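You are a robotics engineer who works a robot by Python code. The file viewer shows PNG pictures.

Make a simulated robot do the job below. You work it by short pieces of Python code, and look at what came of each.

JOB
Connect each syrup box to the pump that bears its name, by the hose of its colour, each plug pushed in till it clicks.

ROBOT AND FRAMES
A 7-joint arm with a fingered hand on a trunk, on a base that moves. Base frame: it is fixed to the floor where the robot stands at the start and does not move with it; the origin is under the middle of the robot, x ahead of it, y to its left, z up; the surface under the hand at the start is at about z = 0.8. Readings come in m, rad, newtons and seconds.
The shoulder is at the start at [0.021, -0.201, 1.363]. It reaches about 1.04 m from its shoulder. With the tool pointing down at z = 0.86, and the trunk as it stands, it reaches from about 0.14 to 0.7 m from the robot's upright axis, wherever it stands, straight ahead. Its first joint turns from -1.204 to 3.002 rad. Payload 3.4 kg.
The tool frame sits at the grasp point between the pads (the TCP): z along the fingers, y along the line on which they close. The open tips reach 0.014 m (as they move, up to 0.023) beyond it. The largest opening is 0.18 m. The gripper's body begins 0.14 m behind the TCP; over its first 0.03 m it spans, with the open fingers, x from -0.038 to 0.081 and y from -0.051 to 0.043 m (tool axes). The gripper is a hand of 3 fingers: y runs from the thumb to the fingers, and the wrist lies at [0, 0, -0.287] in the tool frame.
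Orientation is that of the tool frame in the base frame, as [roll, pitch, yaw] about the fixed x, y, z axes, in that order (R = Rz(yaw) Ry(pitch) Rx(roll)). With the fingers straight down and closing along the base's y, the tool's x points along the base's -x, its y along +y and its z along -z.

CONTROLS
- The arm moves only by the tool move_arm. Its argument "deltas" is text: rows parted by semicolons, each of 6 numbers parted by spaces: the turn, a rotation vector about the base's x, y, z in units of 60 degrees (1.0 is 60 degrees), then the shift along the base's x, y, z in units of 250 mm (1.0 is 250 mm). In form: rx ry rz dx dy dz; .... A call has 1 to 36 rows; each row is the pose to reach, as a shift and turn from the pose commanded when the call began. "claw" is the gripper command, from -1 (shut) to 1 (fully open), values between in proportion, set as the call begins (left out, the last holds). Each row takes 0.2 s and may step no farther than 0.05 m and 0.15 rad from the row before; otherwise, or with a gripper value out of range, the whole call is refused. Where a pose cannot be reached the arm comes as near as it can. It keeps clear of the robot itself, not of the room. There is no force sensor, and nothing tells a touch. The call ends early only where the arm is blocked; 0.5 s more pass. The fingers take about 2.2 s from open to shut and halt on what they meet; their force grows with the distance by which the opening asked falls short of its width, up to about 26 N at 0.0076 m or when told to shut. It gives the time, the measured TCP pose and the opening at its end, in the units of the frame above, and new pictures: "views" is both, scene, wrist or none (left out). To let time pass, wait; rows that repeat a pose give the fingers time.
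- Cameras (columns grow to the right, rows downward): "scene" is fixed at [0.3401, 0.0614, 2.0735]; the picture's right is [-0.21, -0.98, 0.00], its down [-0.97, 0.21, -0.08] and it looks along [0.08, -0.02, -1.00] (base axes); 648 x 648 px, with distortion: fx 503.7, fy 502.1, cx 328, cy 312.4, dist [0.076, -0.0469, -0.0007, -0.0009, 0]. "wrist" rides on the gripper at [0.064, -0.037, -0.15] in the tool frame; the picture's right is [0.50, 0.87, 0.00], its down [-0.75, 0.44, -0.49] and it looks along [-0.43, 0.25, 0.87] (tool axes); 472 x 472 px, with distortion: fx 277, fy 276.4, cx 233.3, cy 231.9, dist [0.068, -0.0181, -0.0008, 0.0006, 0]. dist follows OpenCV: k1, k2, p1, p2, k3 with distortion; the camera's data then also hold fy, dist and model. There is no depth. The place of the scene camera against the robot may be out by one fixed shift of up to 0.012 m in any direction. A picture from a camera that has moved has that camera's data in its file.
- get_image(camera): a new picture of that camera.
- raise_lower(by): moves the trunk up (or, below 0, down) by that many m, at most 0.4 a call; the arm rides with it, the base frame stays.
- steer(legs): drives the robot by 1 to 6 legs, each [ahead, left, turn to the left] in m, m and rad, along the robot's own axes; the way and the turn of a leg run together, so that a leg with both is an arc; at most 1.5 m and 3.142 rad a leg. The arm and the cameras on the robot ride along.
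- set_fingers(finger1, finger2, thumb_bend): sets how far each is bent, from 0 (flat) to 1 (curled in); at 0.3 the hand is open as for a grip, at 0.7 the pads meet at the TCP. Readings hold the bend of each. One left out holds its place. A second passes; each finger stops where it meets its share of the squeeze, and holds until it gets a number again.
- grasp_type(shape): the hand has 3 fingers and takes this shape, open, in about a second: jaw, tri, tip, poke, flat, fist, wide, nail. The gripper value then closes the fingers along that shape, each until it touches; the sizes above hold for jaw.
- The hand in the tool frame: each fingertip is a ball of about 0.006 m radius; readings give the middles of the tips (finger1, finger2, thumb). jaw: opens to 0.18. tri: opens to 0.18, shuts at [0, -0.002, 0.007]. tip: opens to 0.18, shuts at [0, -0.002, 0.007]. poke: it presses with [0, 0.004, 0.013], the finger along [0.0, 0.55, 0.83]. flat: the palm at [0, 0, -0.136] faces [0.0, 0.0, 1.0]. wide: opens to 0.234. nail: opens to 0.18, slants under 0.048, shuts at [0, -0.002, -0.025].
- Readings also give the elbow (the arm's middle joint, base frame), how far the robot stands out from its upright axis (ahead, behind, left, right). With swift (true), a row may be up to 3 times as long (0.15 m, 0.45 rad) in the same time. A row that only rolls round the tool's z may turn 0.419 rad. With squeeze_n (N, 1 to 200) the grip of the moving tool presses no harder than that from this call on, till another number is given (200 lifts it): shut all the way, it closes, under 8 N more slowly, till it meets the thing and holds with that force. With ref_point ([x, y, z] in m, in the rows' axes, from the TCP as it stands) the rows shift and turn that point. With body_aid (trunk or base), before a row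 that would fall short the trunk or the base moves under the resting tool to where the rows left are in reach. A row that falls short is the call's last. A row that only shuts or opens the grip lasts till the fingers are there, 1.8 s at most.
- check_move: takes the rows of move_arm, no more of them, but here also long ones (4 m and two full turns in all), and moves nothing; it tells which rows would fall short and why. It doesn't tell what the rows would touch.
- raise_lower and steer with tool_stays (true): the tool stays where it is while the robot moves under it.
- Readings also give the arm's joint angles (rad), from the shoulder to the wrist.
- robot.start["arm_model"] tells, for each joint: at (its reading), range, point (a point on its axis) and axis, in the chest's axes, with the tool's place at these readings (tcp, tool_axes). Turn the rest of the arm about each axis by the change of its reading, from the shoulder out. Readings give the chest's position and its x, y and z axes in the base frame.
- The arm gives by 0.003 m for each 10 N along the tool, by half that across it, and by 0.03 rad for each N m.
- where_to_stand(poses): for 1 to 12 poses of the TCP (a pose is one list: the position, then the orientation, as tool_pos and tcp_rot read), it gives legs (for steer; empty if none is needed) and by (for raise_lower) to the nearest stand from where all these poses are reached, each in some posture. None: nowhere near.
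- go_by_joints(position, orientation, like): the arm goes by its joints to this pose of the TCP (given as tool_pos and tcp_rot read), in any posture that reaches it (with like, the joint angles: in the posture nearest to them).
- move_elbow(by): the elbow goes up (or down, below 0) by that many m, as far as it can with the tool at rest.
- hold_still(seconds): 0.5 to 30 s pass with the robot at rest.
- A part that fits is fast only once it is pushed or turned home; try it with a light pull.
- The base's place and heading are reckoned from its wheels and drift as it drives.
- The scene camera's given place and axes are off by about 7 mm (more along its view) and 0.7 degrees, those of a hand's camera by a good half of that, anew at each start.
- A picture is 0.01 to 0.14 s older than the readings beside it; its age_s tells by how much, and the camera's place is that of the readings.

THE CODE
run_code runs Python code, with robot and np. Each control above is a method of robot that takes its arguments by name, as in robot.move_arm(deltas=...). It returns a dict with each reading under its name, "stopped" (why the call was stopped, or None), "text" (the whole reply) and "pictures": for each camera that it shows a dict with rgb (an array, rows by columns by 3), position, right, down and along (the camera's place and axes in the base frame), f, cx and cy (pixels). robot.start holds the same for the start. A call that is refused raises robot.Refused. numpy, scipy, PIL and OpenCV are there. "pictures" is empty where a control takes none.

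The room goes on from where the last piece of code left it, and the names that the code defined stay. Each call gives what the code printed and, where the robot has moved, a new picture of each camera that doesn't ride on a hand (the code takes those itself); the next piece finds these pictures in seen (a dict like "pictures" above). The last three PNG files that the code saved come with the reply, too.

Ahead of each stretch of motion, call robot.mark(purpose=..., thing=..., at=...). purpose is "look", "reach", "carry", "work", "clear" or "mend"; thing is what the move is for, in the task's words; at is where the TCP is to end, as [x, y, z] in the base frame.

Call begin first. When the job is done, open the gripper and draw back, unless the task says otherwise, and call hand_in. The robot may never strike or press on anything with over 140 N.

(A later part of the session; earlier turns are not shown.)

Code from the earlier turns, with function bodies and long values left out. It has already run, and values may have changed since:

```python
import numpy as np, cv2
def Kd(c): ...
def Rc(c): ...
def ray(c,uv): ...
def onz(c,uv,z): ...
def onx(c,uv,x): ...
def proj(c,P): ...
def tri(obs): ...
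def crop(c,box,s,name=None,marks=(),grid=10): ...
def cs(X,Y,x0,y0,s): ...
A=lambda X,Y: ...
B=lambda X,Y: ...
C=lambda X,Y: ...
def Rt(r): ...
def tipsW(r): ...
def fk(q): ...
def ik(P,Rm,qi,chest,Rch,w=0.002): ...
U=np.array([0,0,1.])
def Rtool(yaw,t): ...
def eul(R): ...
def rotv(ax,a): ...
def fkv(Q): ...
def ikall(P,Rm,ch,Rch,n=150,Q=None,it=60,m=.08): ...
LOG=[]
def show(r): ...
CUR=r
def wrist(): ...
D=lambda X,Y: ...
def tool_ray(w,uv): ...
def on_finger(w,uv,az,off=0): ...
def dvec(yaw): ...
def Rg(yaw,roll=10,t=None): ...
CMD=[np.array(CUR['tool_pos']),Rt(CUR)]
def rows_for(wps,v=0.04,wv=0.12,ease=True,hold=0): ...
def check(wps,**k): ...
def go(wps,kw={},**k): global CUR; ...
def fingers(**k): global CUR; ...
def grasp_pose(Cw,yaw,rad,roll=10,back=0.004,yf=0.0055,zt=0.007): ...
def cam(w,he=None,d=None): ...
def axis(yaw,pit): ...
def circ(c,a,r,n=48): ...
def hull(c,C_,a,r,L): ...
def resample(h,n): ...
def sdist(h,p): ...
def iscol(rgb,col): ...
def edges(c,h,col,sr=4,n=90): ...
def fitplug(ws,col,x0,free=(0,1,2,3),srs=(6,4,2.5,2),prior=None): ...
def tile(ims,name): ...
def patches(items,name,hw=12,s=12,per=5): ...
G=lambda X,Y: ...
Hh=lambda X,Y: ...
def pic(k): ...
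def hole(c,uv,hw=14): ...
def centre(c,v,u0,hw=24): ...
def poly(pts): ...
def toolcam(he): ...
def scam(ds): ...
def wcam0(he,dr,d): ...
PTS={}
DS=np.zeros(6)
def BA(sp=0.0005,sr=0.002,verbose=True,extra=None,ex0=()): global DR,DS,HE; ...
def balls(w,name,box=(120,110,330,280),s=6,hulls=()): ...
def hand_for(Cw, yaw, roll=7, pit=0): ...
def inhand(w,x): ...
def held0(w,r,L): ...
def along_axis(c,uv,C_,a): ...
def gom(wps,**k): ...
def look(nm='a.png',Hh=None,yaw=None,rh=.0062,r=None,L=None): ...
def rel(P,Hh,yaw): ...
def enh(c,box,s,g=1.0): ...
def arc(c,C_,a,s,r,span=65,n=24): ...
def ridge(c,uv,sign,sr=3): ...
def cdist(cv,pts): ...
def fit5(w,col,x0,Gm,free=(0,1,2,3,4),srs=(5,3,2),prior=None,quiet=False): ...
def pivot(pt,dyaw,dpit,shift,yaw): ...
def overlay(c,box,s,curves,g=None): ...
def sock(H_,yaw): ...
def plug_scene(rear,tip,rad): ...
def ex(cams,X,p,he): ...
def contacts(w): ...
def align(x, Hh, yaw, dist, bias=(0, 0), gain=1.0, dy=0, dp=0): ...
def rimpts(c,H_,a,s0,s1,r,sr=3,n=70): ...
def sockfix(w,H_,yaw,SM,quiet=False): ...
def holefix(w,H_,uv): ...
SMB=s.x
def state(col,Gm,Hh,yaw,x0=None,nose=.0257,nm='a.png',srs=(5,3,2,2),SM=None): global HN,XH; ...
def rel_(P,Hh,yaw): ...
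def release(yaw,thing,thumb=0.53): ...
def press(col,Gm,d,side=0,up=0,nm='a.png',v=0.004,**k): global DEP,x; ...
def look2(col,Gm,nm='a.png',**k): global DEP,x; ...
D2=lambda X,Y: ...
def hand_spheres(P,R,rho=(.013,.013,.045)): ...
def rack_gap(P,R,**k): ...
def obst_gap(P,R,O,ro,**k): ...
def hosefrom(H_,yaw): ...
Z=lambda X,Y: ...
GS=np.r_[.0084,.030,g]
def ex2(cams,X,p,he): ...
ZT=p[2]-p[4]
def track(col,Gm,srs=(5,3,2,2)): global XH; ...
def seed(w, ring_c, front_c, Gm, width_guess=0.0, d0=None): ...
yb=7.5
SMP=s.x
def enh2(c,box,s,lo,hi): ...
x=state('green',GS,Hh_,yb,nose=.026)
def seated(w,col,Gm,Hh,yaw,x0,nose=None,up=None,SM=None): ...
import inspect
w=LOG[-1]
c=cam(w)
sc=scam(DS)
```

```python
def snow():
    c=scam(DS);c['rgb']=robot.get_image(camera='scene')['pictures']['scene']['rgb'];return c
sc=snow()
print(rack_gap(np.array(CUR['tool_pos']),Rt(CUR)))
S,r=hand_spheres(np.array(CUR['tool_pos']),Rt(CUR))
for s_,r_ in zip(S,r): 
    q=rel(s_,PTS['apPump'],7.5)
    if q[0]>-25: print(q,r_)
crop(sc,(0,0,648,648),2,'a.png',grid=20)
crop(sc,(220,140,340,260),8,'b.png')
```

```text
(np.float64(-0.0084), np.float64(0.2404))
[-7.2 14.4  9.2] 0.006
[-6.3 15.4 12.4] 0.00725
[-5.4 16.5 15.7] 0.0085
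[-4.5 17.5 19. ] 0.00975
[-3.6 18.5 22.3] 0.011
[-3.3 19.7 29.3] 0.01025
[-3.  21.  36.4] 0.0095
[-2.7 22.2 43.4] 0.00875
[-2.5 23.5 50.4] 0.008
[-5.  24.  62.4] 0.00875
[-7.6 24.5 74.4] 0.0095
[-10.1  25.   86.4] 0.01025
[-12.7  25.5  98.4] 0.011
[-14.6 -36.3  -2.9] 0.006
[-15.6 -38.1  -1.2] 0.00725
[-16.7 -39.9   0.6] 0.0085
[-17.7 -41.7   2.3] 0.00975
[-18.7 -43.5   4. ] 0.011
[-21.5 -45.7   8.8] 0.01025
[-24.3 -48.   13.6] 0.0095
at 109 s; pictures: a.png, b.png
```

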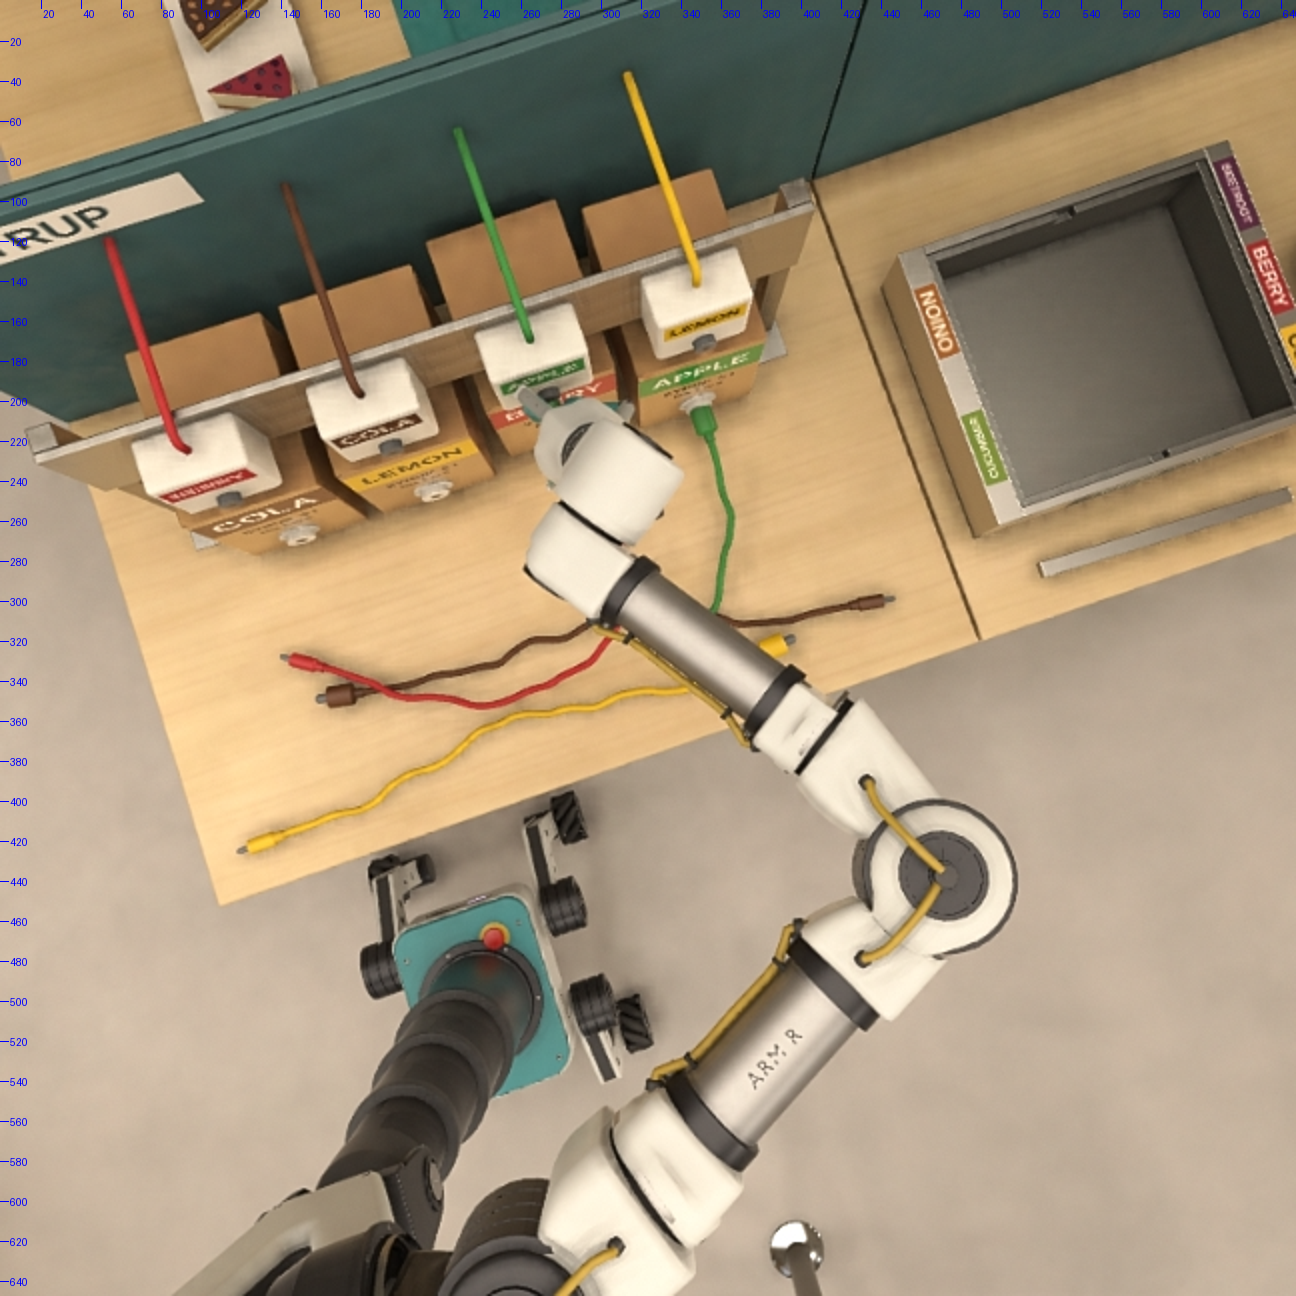

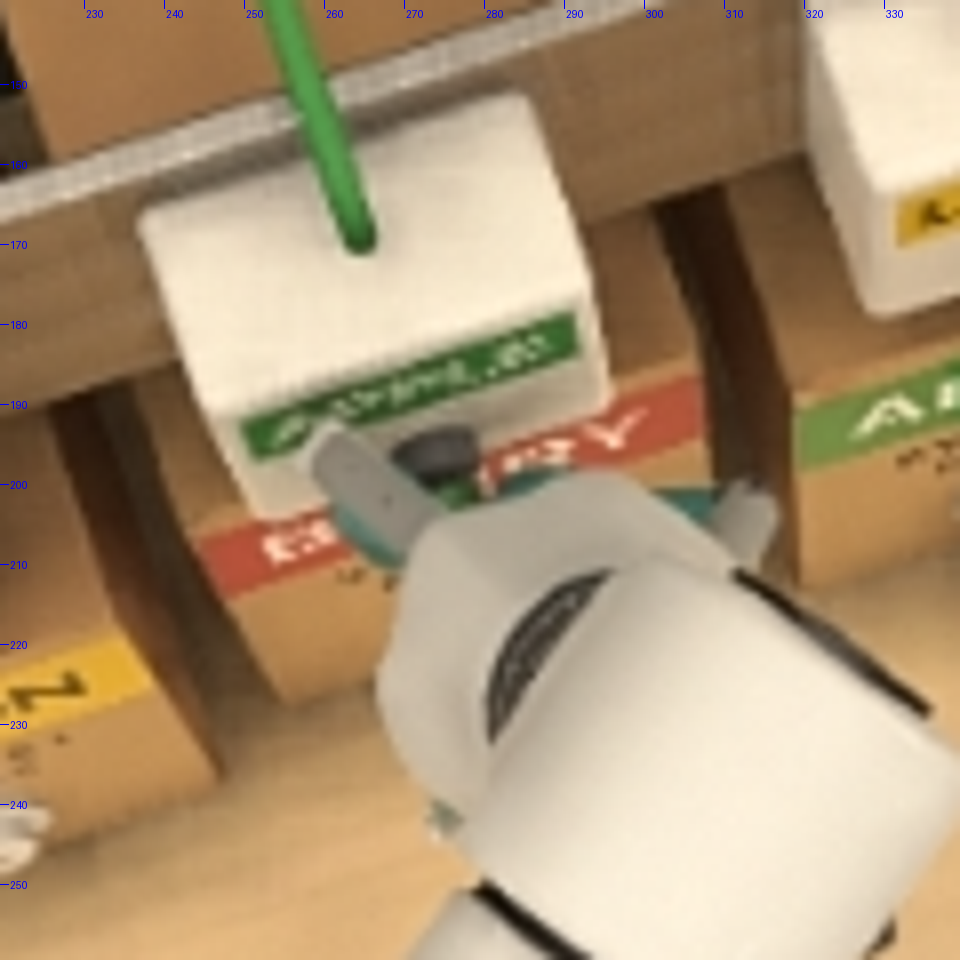

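```python
robot.mark(purpose='work',thing='green hose plug into APPLE pump',at=[float(v) for v in np.array(CUR['tool_pos'])+dvec(yb)*.006])
d=press('green',GS,0.003,side=0.0005,up=0.0,nose=.026)
contacts(LOG[-1])
sc=snow();crop(sc,(250,175,310,235),14,'b.png')
```

```text
t 109.7 stopped None pos [0.6622, 0.1085, 1.0595] err mm [-6.2 -0.5  0.5] rot err [ 0.003  0.01  -0.007] q [1.585, 1.197, -1.752, 1.782, 1.332, -0.902, -0.923] tips [[0.0131, -0.0007, 0.0083], [-0.0016, 0.0031, 0.0072], [0.0005, -0.0211, 0.005]]
wrist pic 55
C [0.6606 0.0984 1.053 ] yaw,pitch [7.9 0.9] n 30 21 16 rms 0.29 in hand [ 0.0055 -0.0104  0.0029] [-0.8772 -0.0364  0.4787]
socket shift [-0.7  1.2 -0.2] n 22 rms 0.17
  centre [-17.4  -1.6   2.4] nose [ 8.6 -1.4  2.8] dyaw,pitch 0.4 0.9 lag [ 6.2 -0.3 -0.5]
  SEATED [-16.6  -1.4   1.8] [7.9 1.3]
axial -4.4 radial 12.7 [3.7 9.6 7.5]
axial 7.8 radial 13.8 [-0.3 13.8  0.6]
axial 5.8 radial 10.5 [  0.1 -10.5  -0.7]
at 110 s; pictures: scene, a.png, b.png
```

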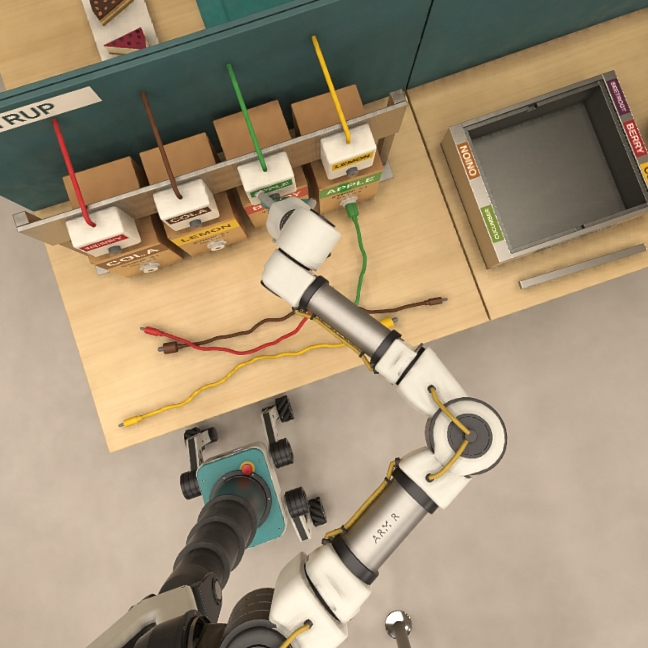

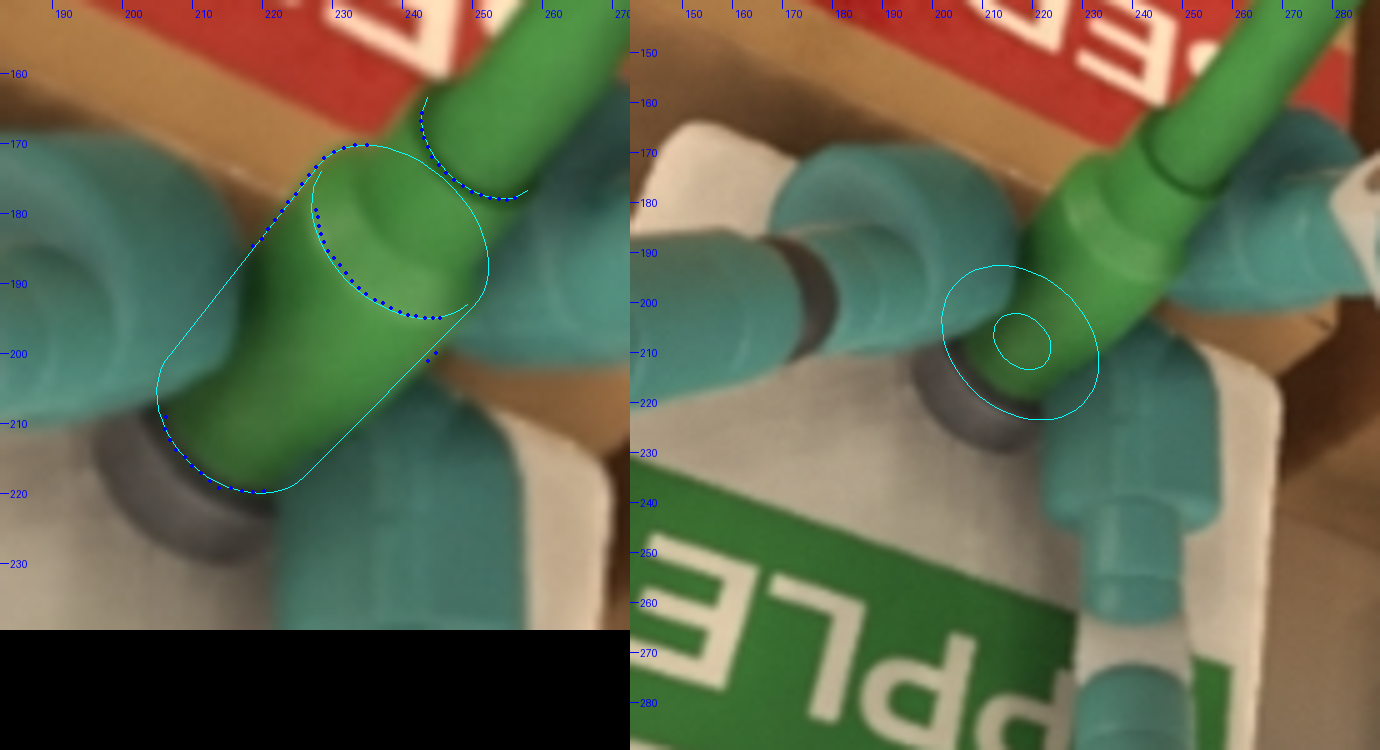

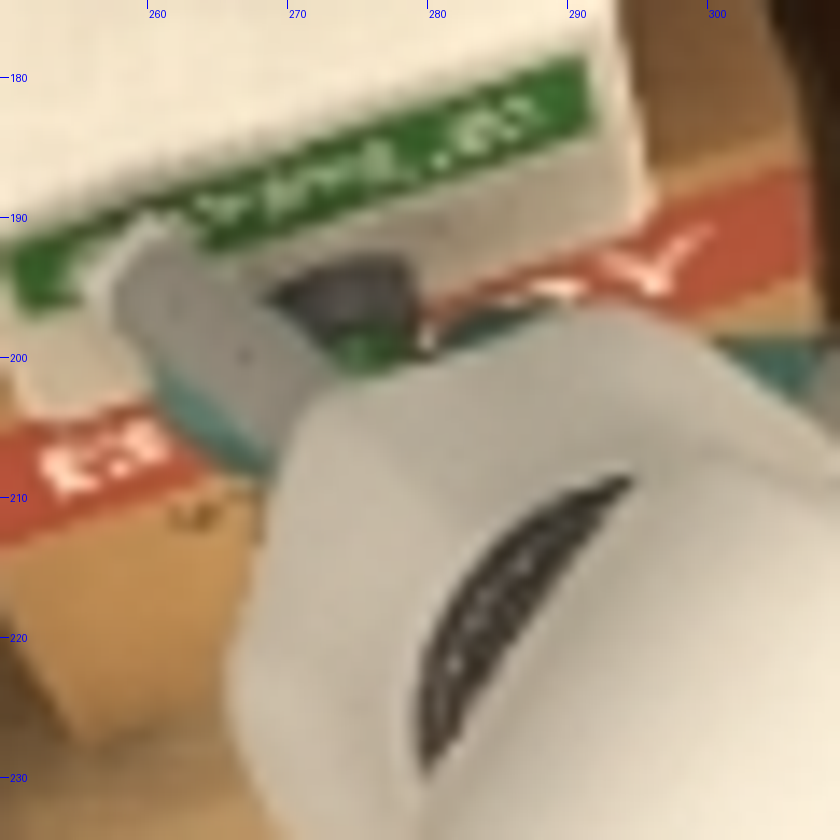

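```python
d=press('green',GS,-0.0105,nose=.026,v=0.008)
contacts(LOG[-1])
```

```text
t 110.5 stopped None pos [0.6598, 0.1081, 1.0593] err mm [1.9 0.4 0.3] rot err [ 0.003 -0.001 -0.004] q [1.583, 1.218, -1.751, 1.812, 1.312, -0.895, -0.913] tips [[0.0117, -0.0002, 0.0074], [-0.003, 0.0027, 0.0069], [0.0003, -0.0222, 0.0049]]
wrist pic 56
C [0.6589 0.0972 1.0541] yaw,pitch [7.4 0.4] n 33 21 16 rms 0.33 in hand [ 0.0044 -0.0111  0.0018] [-0.868  -0.0516  0.4939]
socket shift [-0.7  0.4 -0.8] n 23 rms 0.28
  centre [-19.2  -1.8   4.1] nose [ 6.8 -1.9  4.3] dyaw,pitch -0.1 0.4 lag [-1.9 -0.2 -0.3]
  SEATED [-16.1  -0.9   1.7] [6.7 1.5]
axial -4.1 radial 13.7 [ 3.7 10.7  7.6]
axial 8.2 radial 14.3 [-0.3 14.3  1. ]
axial 5.7 radial 10.8 [  0.8 -10.8   0.3]
at 110 s; pictures: scene, a.png
```

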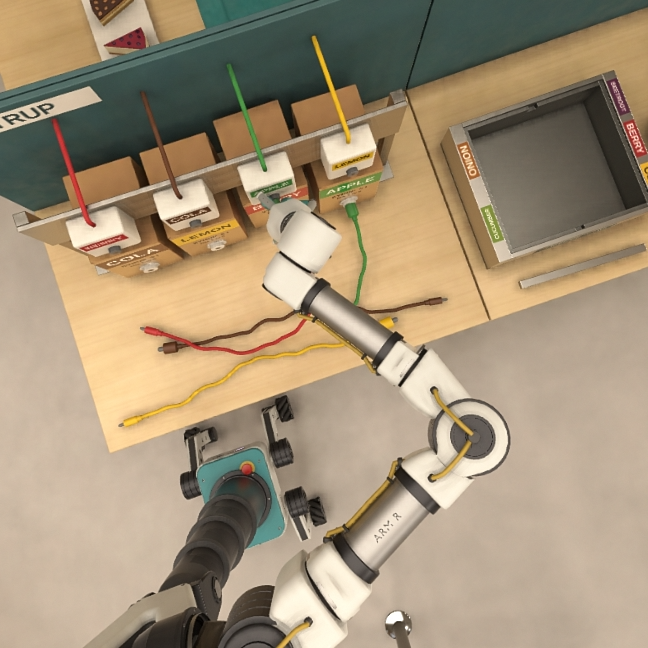

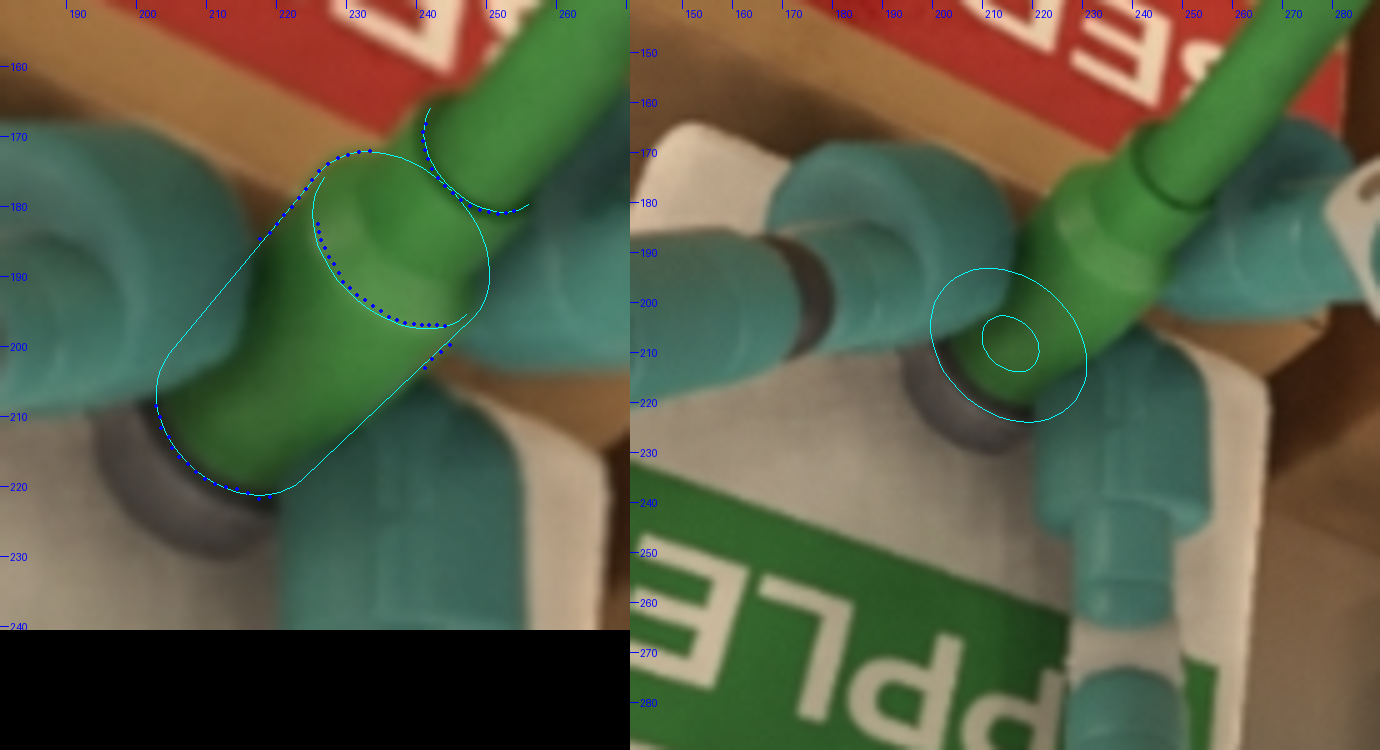

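```python
sc=snow()
crop(sc,(130,310,220,370),14,'a.png')
crop(sc,(110,395,170,445),14,'b.png')
crop(sc,(340,280,460,345),11,'c.png')
```

```text
at 110 s; pictures: a.png, b.png, c.png
```

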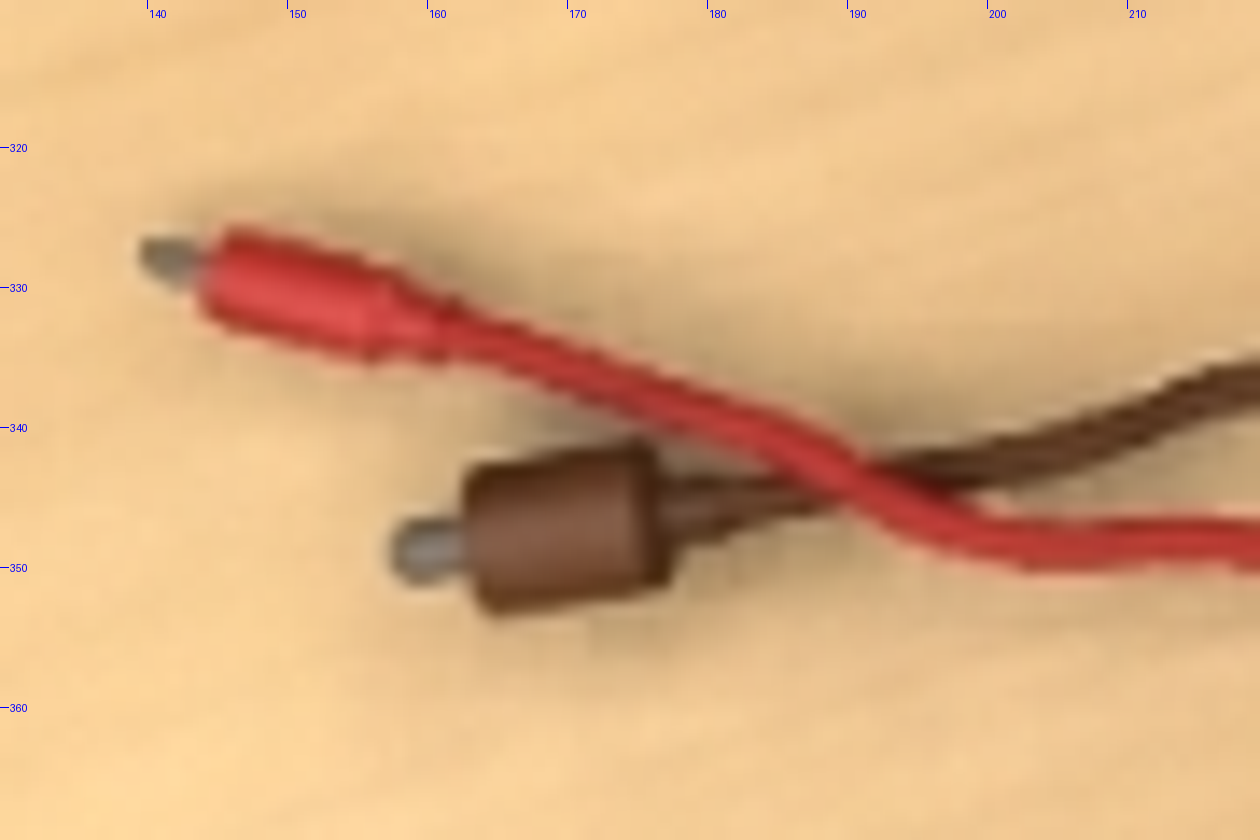

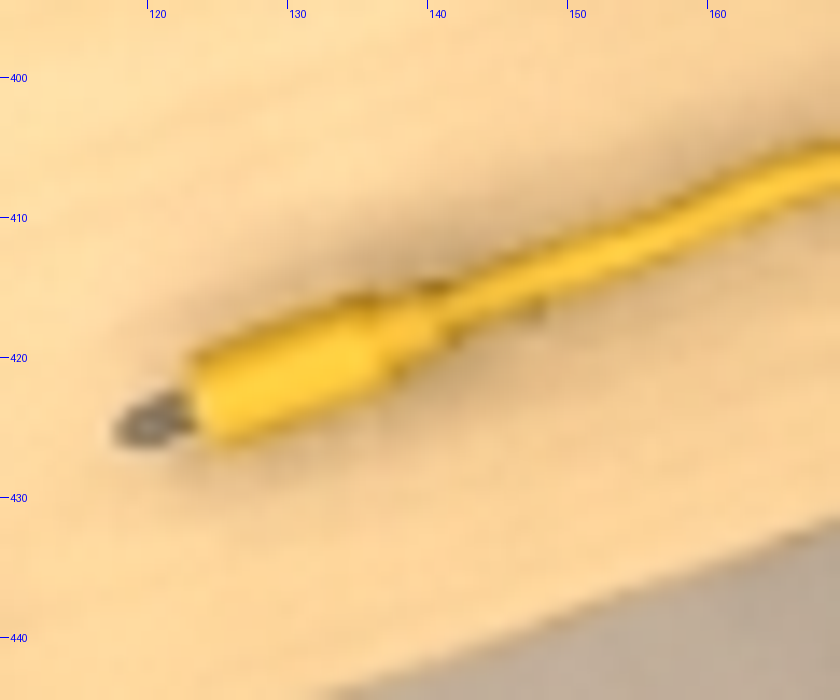

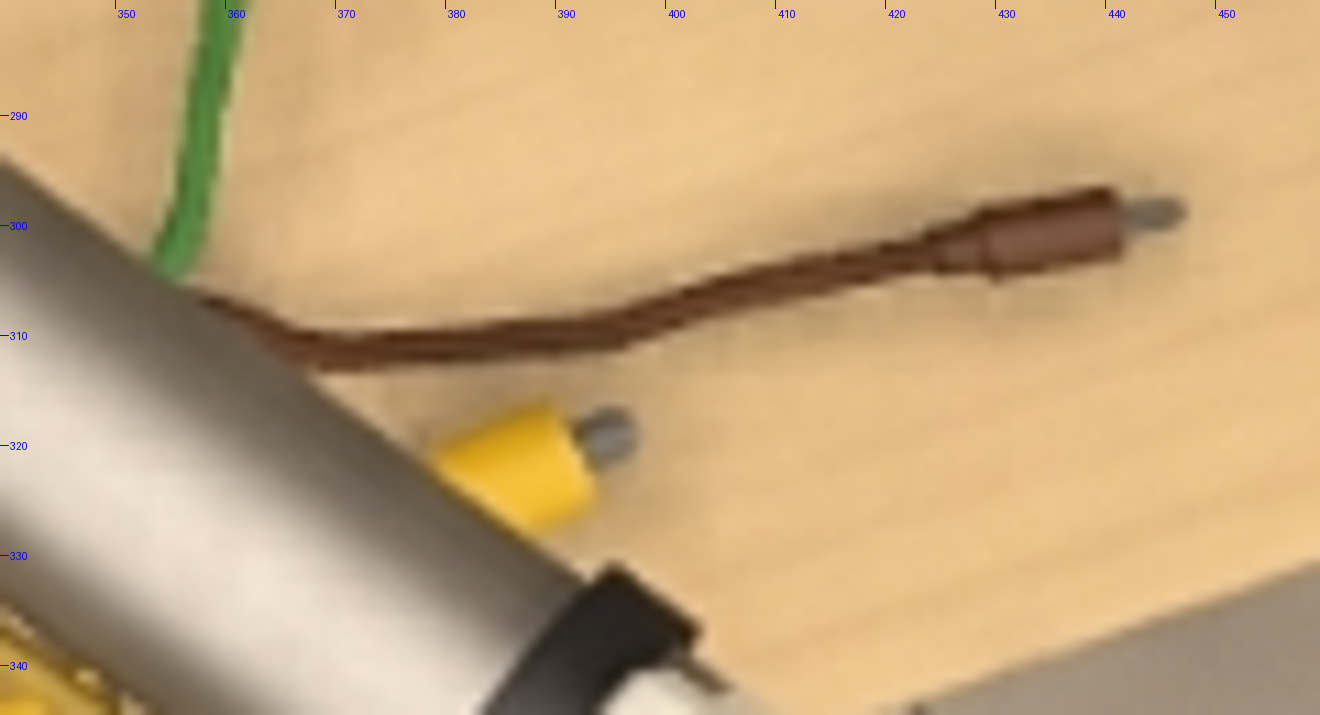

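```python
a_,b_,yw=plug_scene(cs(440,325,110,395,14),cs(115,430,110,395,14),.0084)
Cy=b_-dvec(yw)*.029;print(a_,b_,yw,Cy, onz(sc,cs(293,370,110,395,14),.8096))
Pg,Rgr=grasp_pose(Cy,yw,.0084,roll=6,back=0.006,zt=0.007)
P0,R0=CMD
ret=[(P0+dvec(7.5+90)*0.004-dvec(7.5)*0.006+U*0.004,R0),(P0+dvec(7.5+90)*0.008-dvec(7.5)*0.035+U*0.045,R0)]
wps=ret+[(np.array([0.50,0.27,1.10]),Rg(35,6)),(np.array([0.33,0.50,0.97]),Rg(85,6)),(Pg+U*0.05,Rgr)]
check(wps,v=0.045,wv=0.14)
print(Pg)
# table edge
for p_ in [(110,452),(250,405),(420,344),(490,320),(640,268)]: print(p_,onz(sc,p_,.801))
```

```text
[0.2837 0.5335 0.8096] [0.2776 0.5905 0.8096] 96.16084232363362 [0.2807 0.5617 0.8096] [0.2813 0.5593 0.8096]
19 rows: every row is in reach
fingertips at the last pose, as now bent (base frame): [[0.274, 0.545, 0.855], [0.271, 0.558, 0.863], [0.295, 0.557, 0.861]]
[0.2735 0.5517 0.8167]
(110, 452) [0.2177 0.622  0.801 ]
(250, 405) [0.2588 0.2708 0.801 ]
(420, 344) [ 0.3223 -0.1759  0.801 ]
(490, 320) [ 0.3466 -0.3608  0.801 ]
(640, 268) [ 0.4002 -0.7541  0.801 ]
at 110 s; pictures: scene
```

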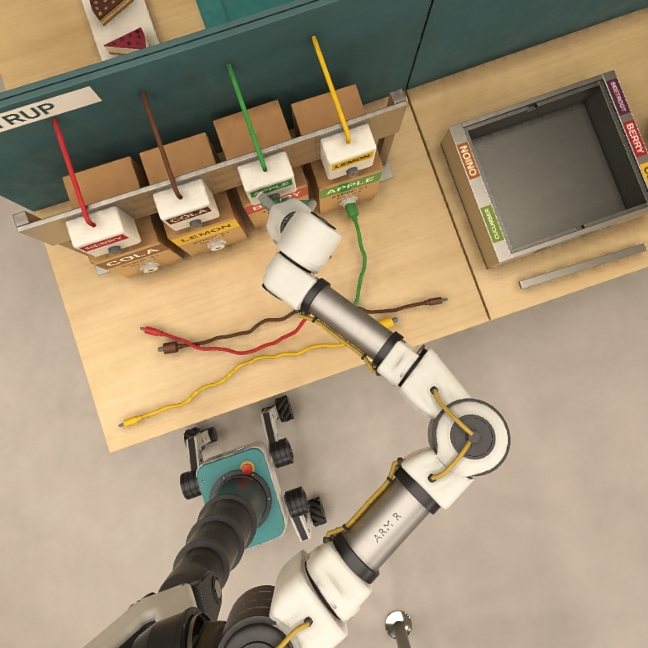

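```python
ret=release(7.5,'green hose plug in APPLE pump',thumb=0.57)
robot.mark(purpose='reach',thing='yellow hose, small plug',at=[float(v) for v in Pg])
wps=ret+[(np.array([0.50,0.27,1.10]),Rg(35,6)),(np.array([0.33,0.50,0.97]),Rg(85,6)),(Pg+U*0.04,Rgr)]
go(wps,v=0.045,wv=0.14)
w=wrist();c=cam(w)
crop(c,(0,0,472,472),2,'a.png',marks=[proj(c,Cy[None])[0]] if proj(c,Cy[None]).ndim==2 else [proj(c,Cy)],grid=20)
sc=snow();crop(sc,(60,150,480,470),3,'b.png',grid=20)
```

```text
t 111.8 None pos [0.6581, 0.1085, 1.0609] bend [0.67, 0.67, 0.56] w 0.0296 tips [[0.0121, 0.0059, 0.0079], [-0.0107, 0.0062, 0.0072], [-0.0008, -0.0367, 0.0069]]
t 116.4 stopped None pos [0.2712, 0.5541, 0.8588] err mm [-2.3  2.4  2.1] rot err [ 0.003  0.001 -0.001] q [1.208, 0.583, -1.96, 2.171, 0.974, -0.812, -1.368] tips [[0.011, 0.006, 0.0084], [-0.0107, 0.0062, 0.0072], [0.0004, -0.0375, 0.0073]]
wrist pic 57
at 116 s; pictures: scene, a.png, b.png
```

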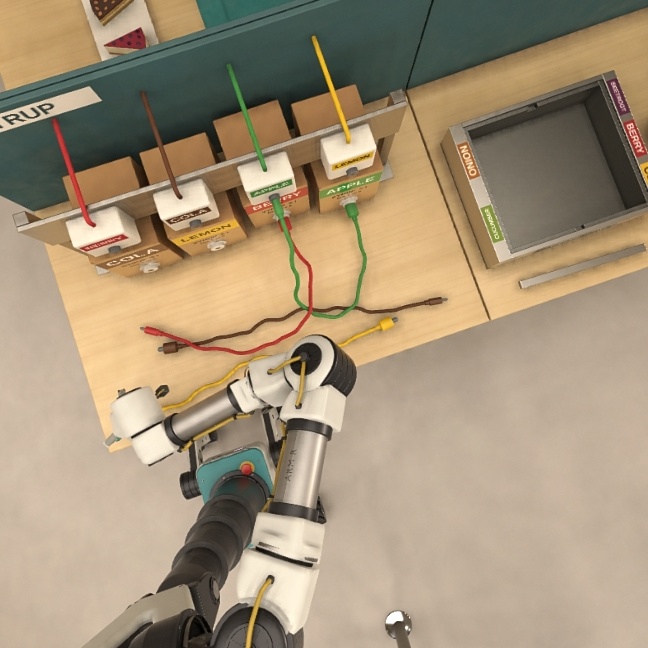

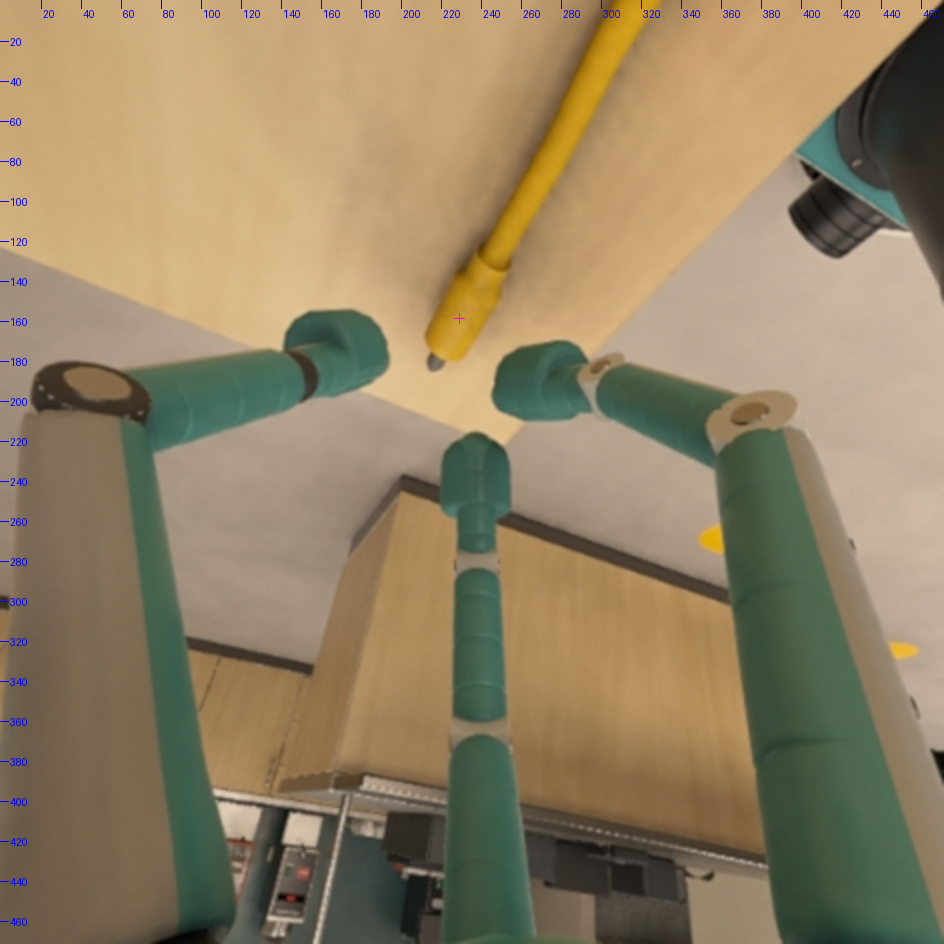

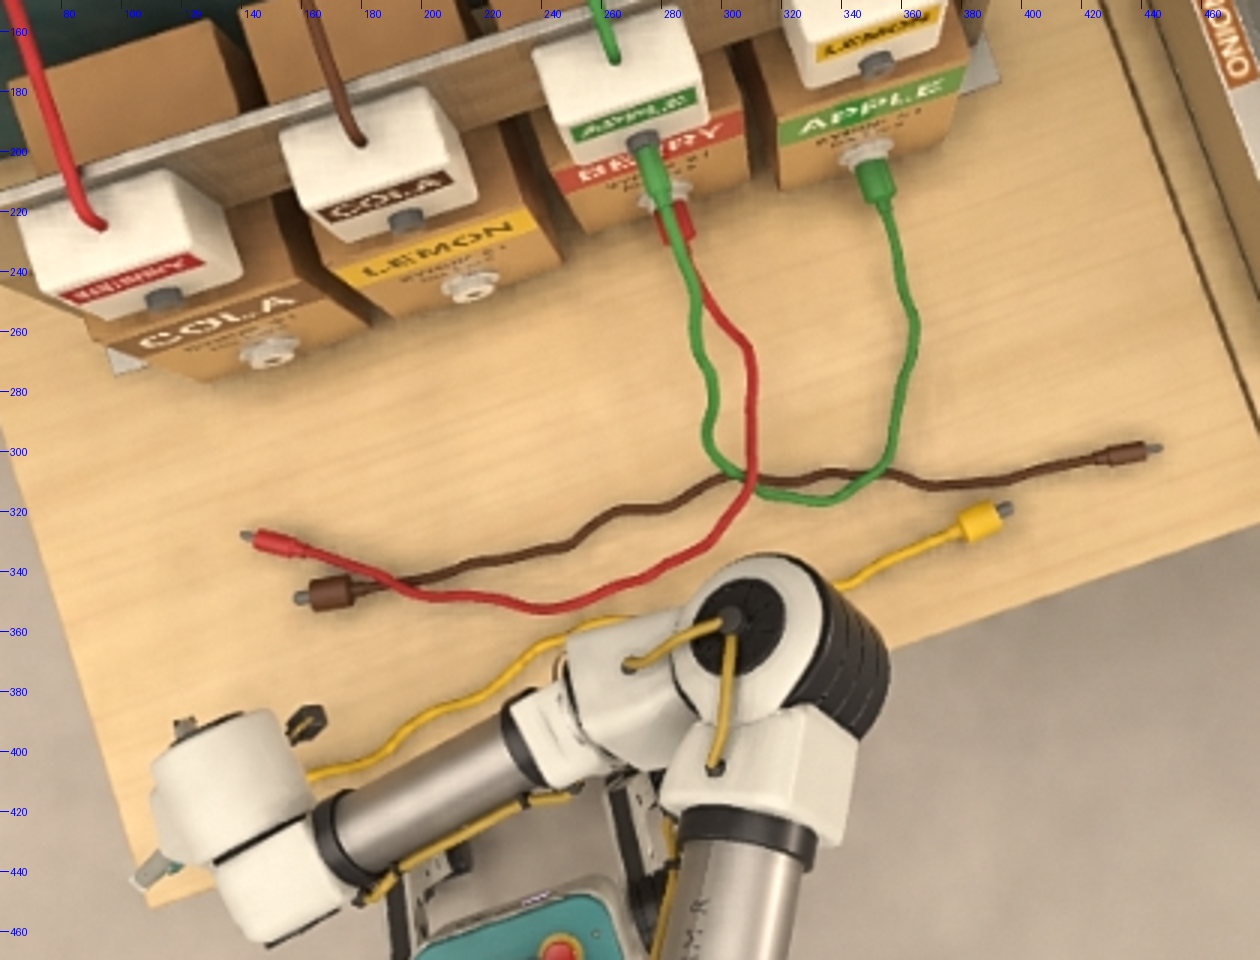

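```python
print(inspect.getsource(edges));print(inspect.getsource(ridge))
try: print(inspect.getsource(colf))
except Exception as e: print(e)
w=LOG[57]
x,im=fit5(w,'yellow',[*Cy,np.radians(yw),0],GS,free=(0,1,3),srs=(5,3,2,2))
im.save('a.png')
rgb=w['rgb']
for p_ in [(229,158),(222,170),(240,150),(205,160),(250,165),(215,135),(170,175)]: print(p_,rgb[p_[1],p_[0]])
```

```text
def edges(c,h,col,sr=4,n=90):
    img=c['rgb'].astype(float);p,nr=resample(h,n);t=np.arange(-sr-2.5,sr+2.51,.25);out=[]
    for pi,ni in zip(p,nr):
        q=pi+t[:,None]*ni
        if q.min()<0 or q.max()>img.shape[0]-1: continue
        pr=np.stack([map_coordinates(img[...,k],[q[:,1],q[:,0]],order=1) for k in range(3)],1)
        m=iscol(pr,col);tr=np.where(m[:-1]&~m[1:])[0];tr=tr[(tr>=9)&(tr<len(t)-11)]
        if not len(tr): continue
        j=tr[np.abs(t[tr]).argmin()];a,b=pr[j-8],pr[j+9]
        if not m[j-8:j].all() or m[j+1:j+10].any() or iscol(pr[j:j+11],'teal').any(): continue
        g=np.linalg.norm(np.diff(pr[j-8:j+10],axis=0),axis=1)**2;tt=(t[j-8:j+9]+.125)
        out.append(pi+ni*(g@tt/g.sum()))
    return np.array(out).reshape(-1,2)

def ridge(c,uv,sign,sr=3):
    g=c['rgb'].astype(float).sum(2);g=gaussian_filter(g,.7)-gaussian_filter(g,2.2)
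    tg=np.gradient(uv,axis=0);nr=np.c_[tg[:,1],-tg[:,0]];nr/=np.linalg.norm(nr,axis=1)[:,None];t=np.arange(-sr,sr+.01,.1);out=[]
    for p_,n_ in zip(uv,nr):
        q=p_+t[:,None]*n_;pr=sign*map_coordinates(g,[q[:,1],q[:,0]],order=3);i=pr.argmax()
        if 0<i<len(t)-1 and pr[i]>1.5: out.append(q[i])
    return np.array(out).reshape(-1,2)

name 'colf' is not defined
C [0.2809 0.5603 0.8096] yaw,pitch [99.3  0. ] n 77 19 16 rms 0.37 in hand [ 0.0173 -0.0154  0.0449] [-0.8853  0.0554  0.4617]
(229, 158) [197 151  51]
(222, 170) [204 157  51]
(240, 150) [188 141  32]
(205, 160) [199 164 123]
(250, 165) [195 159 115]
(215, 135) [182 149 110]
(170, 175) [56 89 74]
at 116 s; pictures: a.png
```

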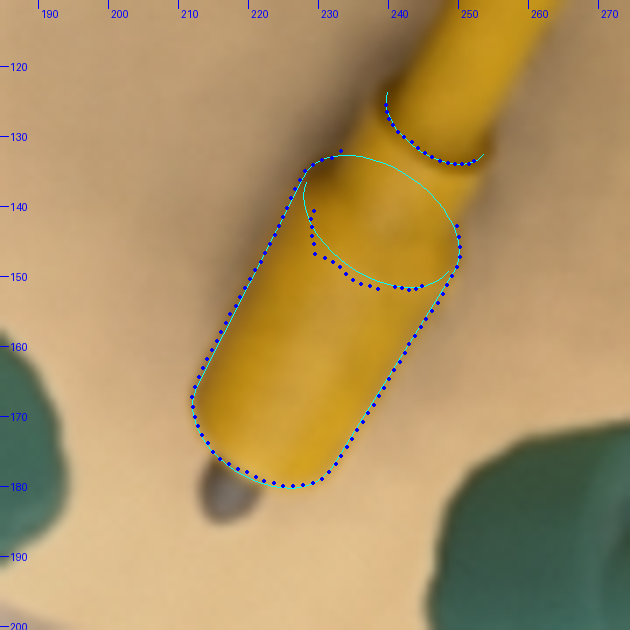

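```python
Cy=x[:3].copy();yw=98.5
Pg,Rgr=grasp_pose(Cy,yw,.0084,roll=6,back=0.006,zt=0.007)
print(Pg)
for nm,T in (('open',np.array(CUR['fingertips'])),('shut',np.array([[0.0085,0.002,0.0075],[-0.004,0.003,0.007],[0,-0.0235,0.005]]))):
    for t in T: print(nm,rel(Pg+Rgr@t,Cy,yw),'bottom above table mm',round(((Pg+Rgr@t)[2]-.006-ZT)*1e3,1))
for i in range(44,57):
    w=LOG[i];print(i,w['P'],w['tips'].round(4).tolist())
```

```text
[0.2741 0.55   0.8167]
open [-15.2  15.5  -4.6] bottom above table mm -2.3
open [ 3.6 14.5  6.2] bottom above table mm 8.6
open [ -6.2 -28.4  -3.4] bottom above table mm -1.0
shut [-13.3  11.3  -3.1] bottom above table mm -0.8
shut [-2.4 11.6  3. ] bottom above table mm 5.4
shut [ -6.9 -14.7   0.2] bottom above table mm 2.6
44 [0.6004 0.1935 0.8181] [[0.0104, 0.0061, 0.007], [-0.013, 0.0072, 0.008], [-0.0005, -0.0349, 0.0073]]
45 [0.6001 0.1931 0.8155] [[0.0032, 0.0064, 0.0072], [-0.0126, 0.0066, 0.009], [0.0001, -0.0176, 0.0046]]
46 [0.6025 0.191  0.8287] [[0.0073, 0.0078, 0.0076], [-0.0086, 0.0099, 0.0086], [0.0001, -0.015, 0.0027]]
47 [0.5909 0.1865 0.8785] [[0.0101, 0.0003, 0.007], [-0.0073, 0.0042, 0.0086], [-0.0002, -0.0204, 0.0046]]
48 [0.5798 0.1532 0.9652] [[0.0101, 0.0003, 0.007], [-0.0072, 0.0044, 0.0078], [-0.0002, -0.0204, 0.0046]]
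49 [0.6282 0.1015 1.0566] [[0.0101, 0.0003, 0.007], [-0.0072, 0.0044, 0.0078], [-0.0002, -0.0204, 0.0046]]
50 [0.6429 0.1042 1.0562] [[0.01, -0.0003, 0.0066], [-0.0072, 0.0044, 0.0078], [-0.0002, -0.0204, 0.0046]]
51 [0.649  0.1056 1.056 ] [[0.011, -0.0019, 0.008], [-0.0049, 0.004, 0.0071], [0.0005, -0.0211, 0.005]]
52 [0.6515 0.1056 1.0584] [[0.011, -0.0019, 0.008], [-0.0051, 0.003, 0.0081], [0.0005, -0.0211, 0.005]]
53 [0.6575 0.1058 1.0596] [[0.0131, -0.0007, 0.0083], [-0.0016, 0.0031, 0.0072], [0.0005, -0.0211, 0.005]]
54 [0.6575 0.1058 1.0596] [[0.0131, -0.0007, 0.0083], [-0.0016, 0.0031, 0.0072], [0.0005, -0.0211, 0.005]]
55 [0.6622 0.1085 1.0595] [[0.0131, -0.0007, 0.0083], [-0.0016, 0.0031, 0.0072], [0.0005, -0.0211, 0.005]]
56 [0.6598 0.1081 1.0593] [[0.0117, -0.0002, 0.0074], [-0.003, 0.0027, 0.0069], [0.0003, -0.0222, 0.0049]]
at 116 s; pictures: none, as the robot has not moved
```

```python
Pg,Rgr=grasp_pose(Cy,yw,.0084,roll=6,back=0.005,zt=0.007)
Pg[2]=0.8158
gom([(Pg,Rgr)],v=0.016)
w=wrist()
x,im=fit5(w,'yellow',[*Cy,np.radians(yw),0],GS,free=(0,1,3),srs=(5,3,2,2));XH=inhand(w,x);contacts(w)
im.save('a.png')
```

```text
t 118.0 stopped None pos [0.2771, 0.5505, 0.8182] err mm [0.8 2.  4.5] rot err [ 0.004 -0.006 -0.001] q [1.164, 0.557, -1.991, 2.072, 0.969, -0.75, -1.463] tips [[0.0108, 0.007, 0.0065], [-0.0107, 0.0062, 0.0072], [0.0003, -0.0355, 0.0075]]
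wrist pic 58
C [0.2837 0.5585 0.8096] yaw,pitch [99.  0.] n 70 18 16 rms 0.47 in hand [-0.0026 -0.0085  0.0101] [-0.889   0.01    0.4577]
axial -13.4 radial 15.9 [ 1.5 15.7  2.5]
axial 6.1 radial 16.0 [-2.7 14.7 -5.7]
axial -4.0 radial 26.9 [ -0.7 -26.9  -0.8]
at 118 s; pictures: scene, a.png
```

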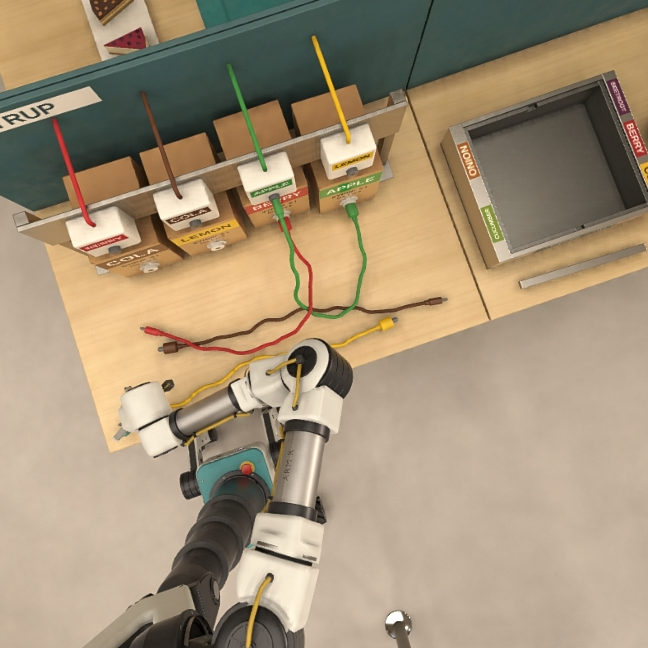

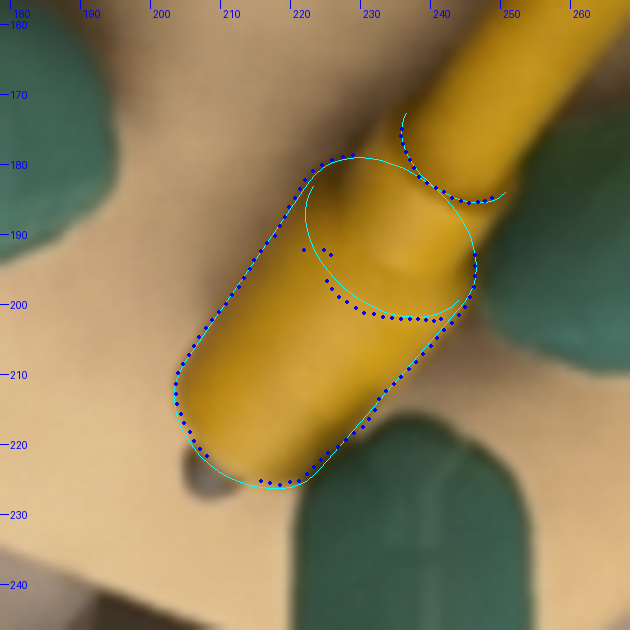

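```python
fingers(finger1=0.695,finger2=0.695,thumb_bend=0.8)
x,im=track('yellow',GS)
im.save('a.png')
```

```text
t 119.2 None pos [0.2788, 0.5512, 0.8198] bend [0.69, 0.69, 0.63] w 0.0183 tips [[0.0071, 0.0039, 0.0075], [-0.0067, 0.0041, 0.0071], [-0.0001, -0.0292, 0.0102]]
wrist pic 59
C [0.2896 0.5597 0.8104] yaw,pitch [96.4 -1.1] n 72 23 16 rms 0.42 in hand [-0.0023 -0.0127  0.0105] [-0.8811 -0.0356  0.4717]
axial -10.3 radial 16.3 [ 0.3 16.2  1.8]
axial 1.6 radial 17.6 [-2.9 16.9 -4.2]
axial -1.5 radial 16.6 [  0.9 -16.6   0.4]
at 119 s; pictures: scene, a.png
```

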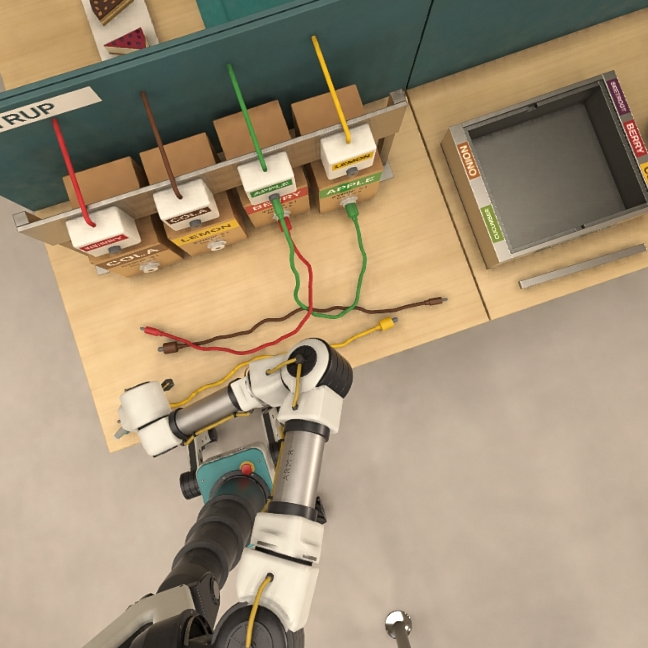

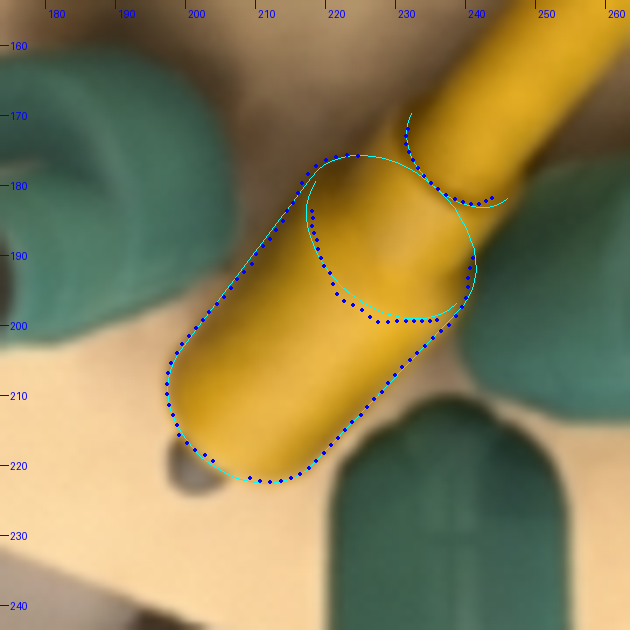

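```python
go([(CMD[0]+U*0.002,CMD[1])],v=0.002,hold=2)
print(CUR['bend'])
x,im=track('yellow',GS)
im.save('a.png')
```

```text
t 120.6 stopped None pos [0.2781, 0.5501, 0.8195] err mm [1.8 1.6 3.8] rot err [ 0.005 -0.006 -0.001] q [1.168, 0.559, -1.991, 2.075, 0.977, -0.75, -1.464] tips [[0.0077, 0.0067, 0.0078], [-0.0064, 0.0049, 0.007], [0.0005, -0.0208, 0.011]]
[0.69, 0.69, 0.66]
wrist pic 60
C [0.2928 0.545  0.8205] yaw,pitch [97.9 -8.3] n 17 18 12 rms 0.76 in hand [ 0.0053 -0.0136 -0.0054] [-0.8144 -0.0233  0.5799]
axial 5.2 radial 23.7 [ 6.6 20.4 10.1]
axial 16.3 radial 19.2 [ 1.5 18.9  2.9]
axial 13.6 radial 12.6 [ 6.2 -6.9  8.5]
at 121 s; pictures: scene, a.png
```

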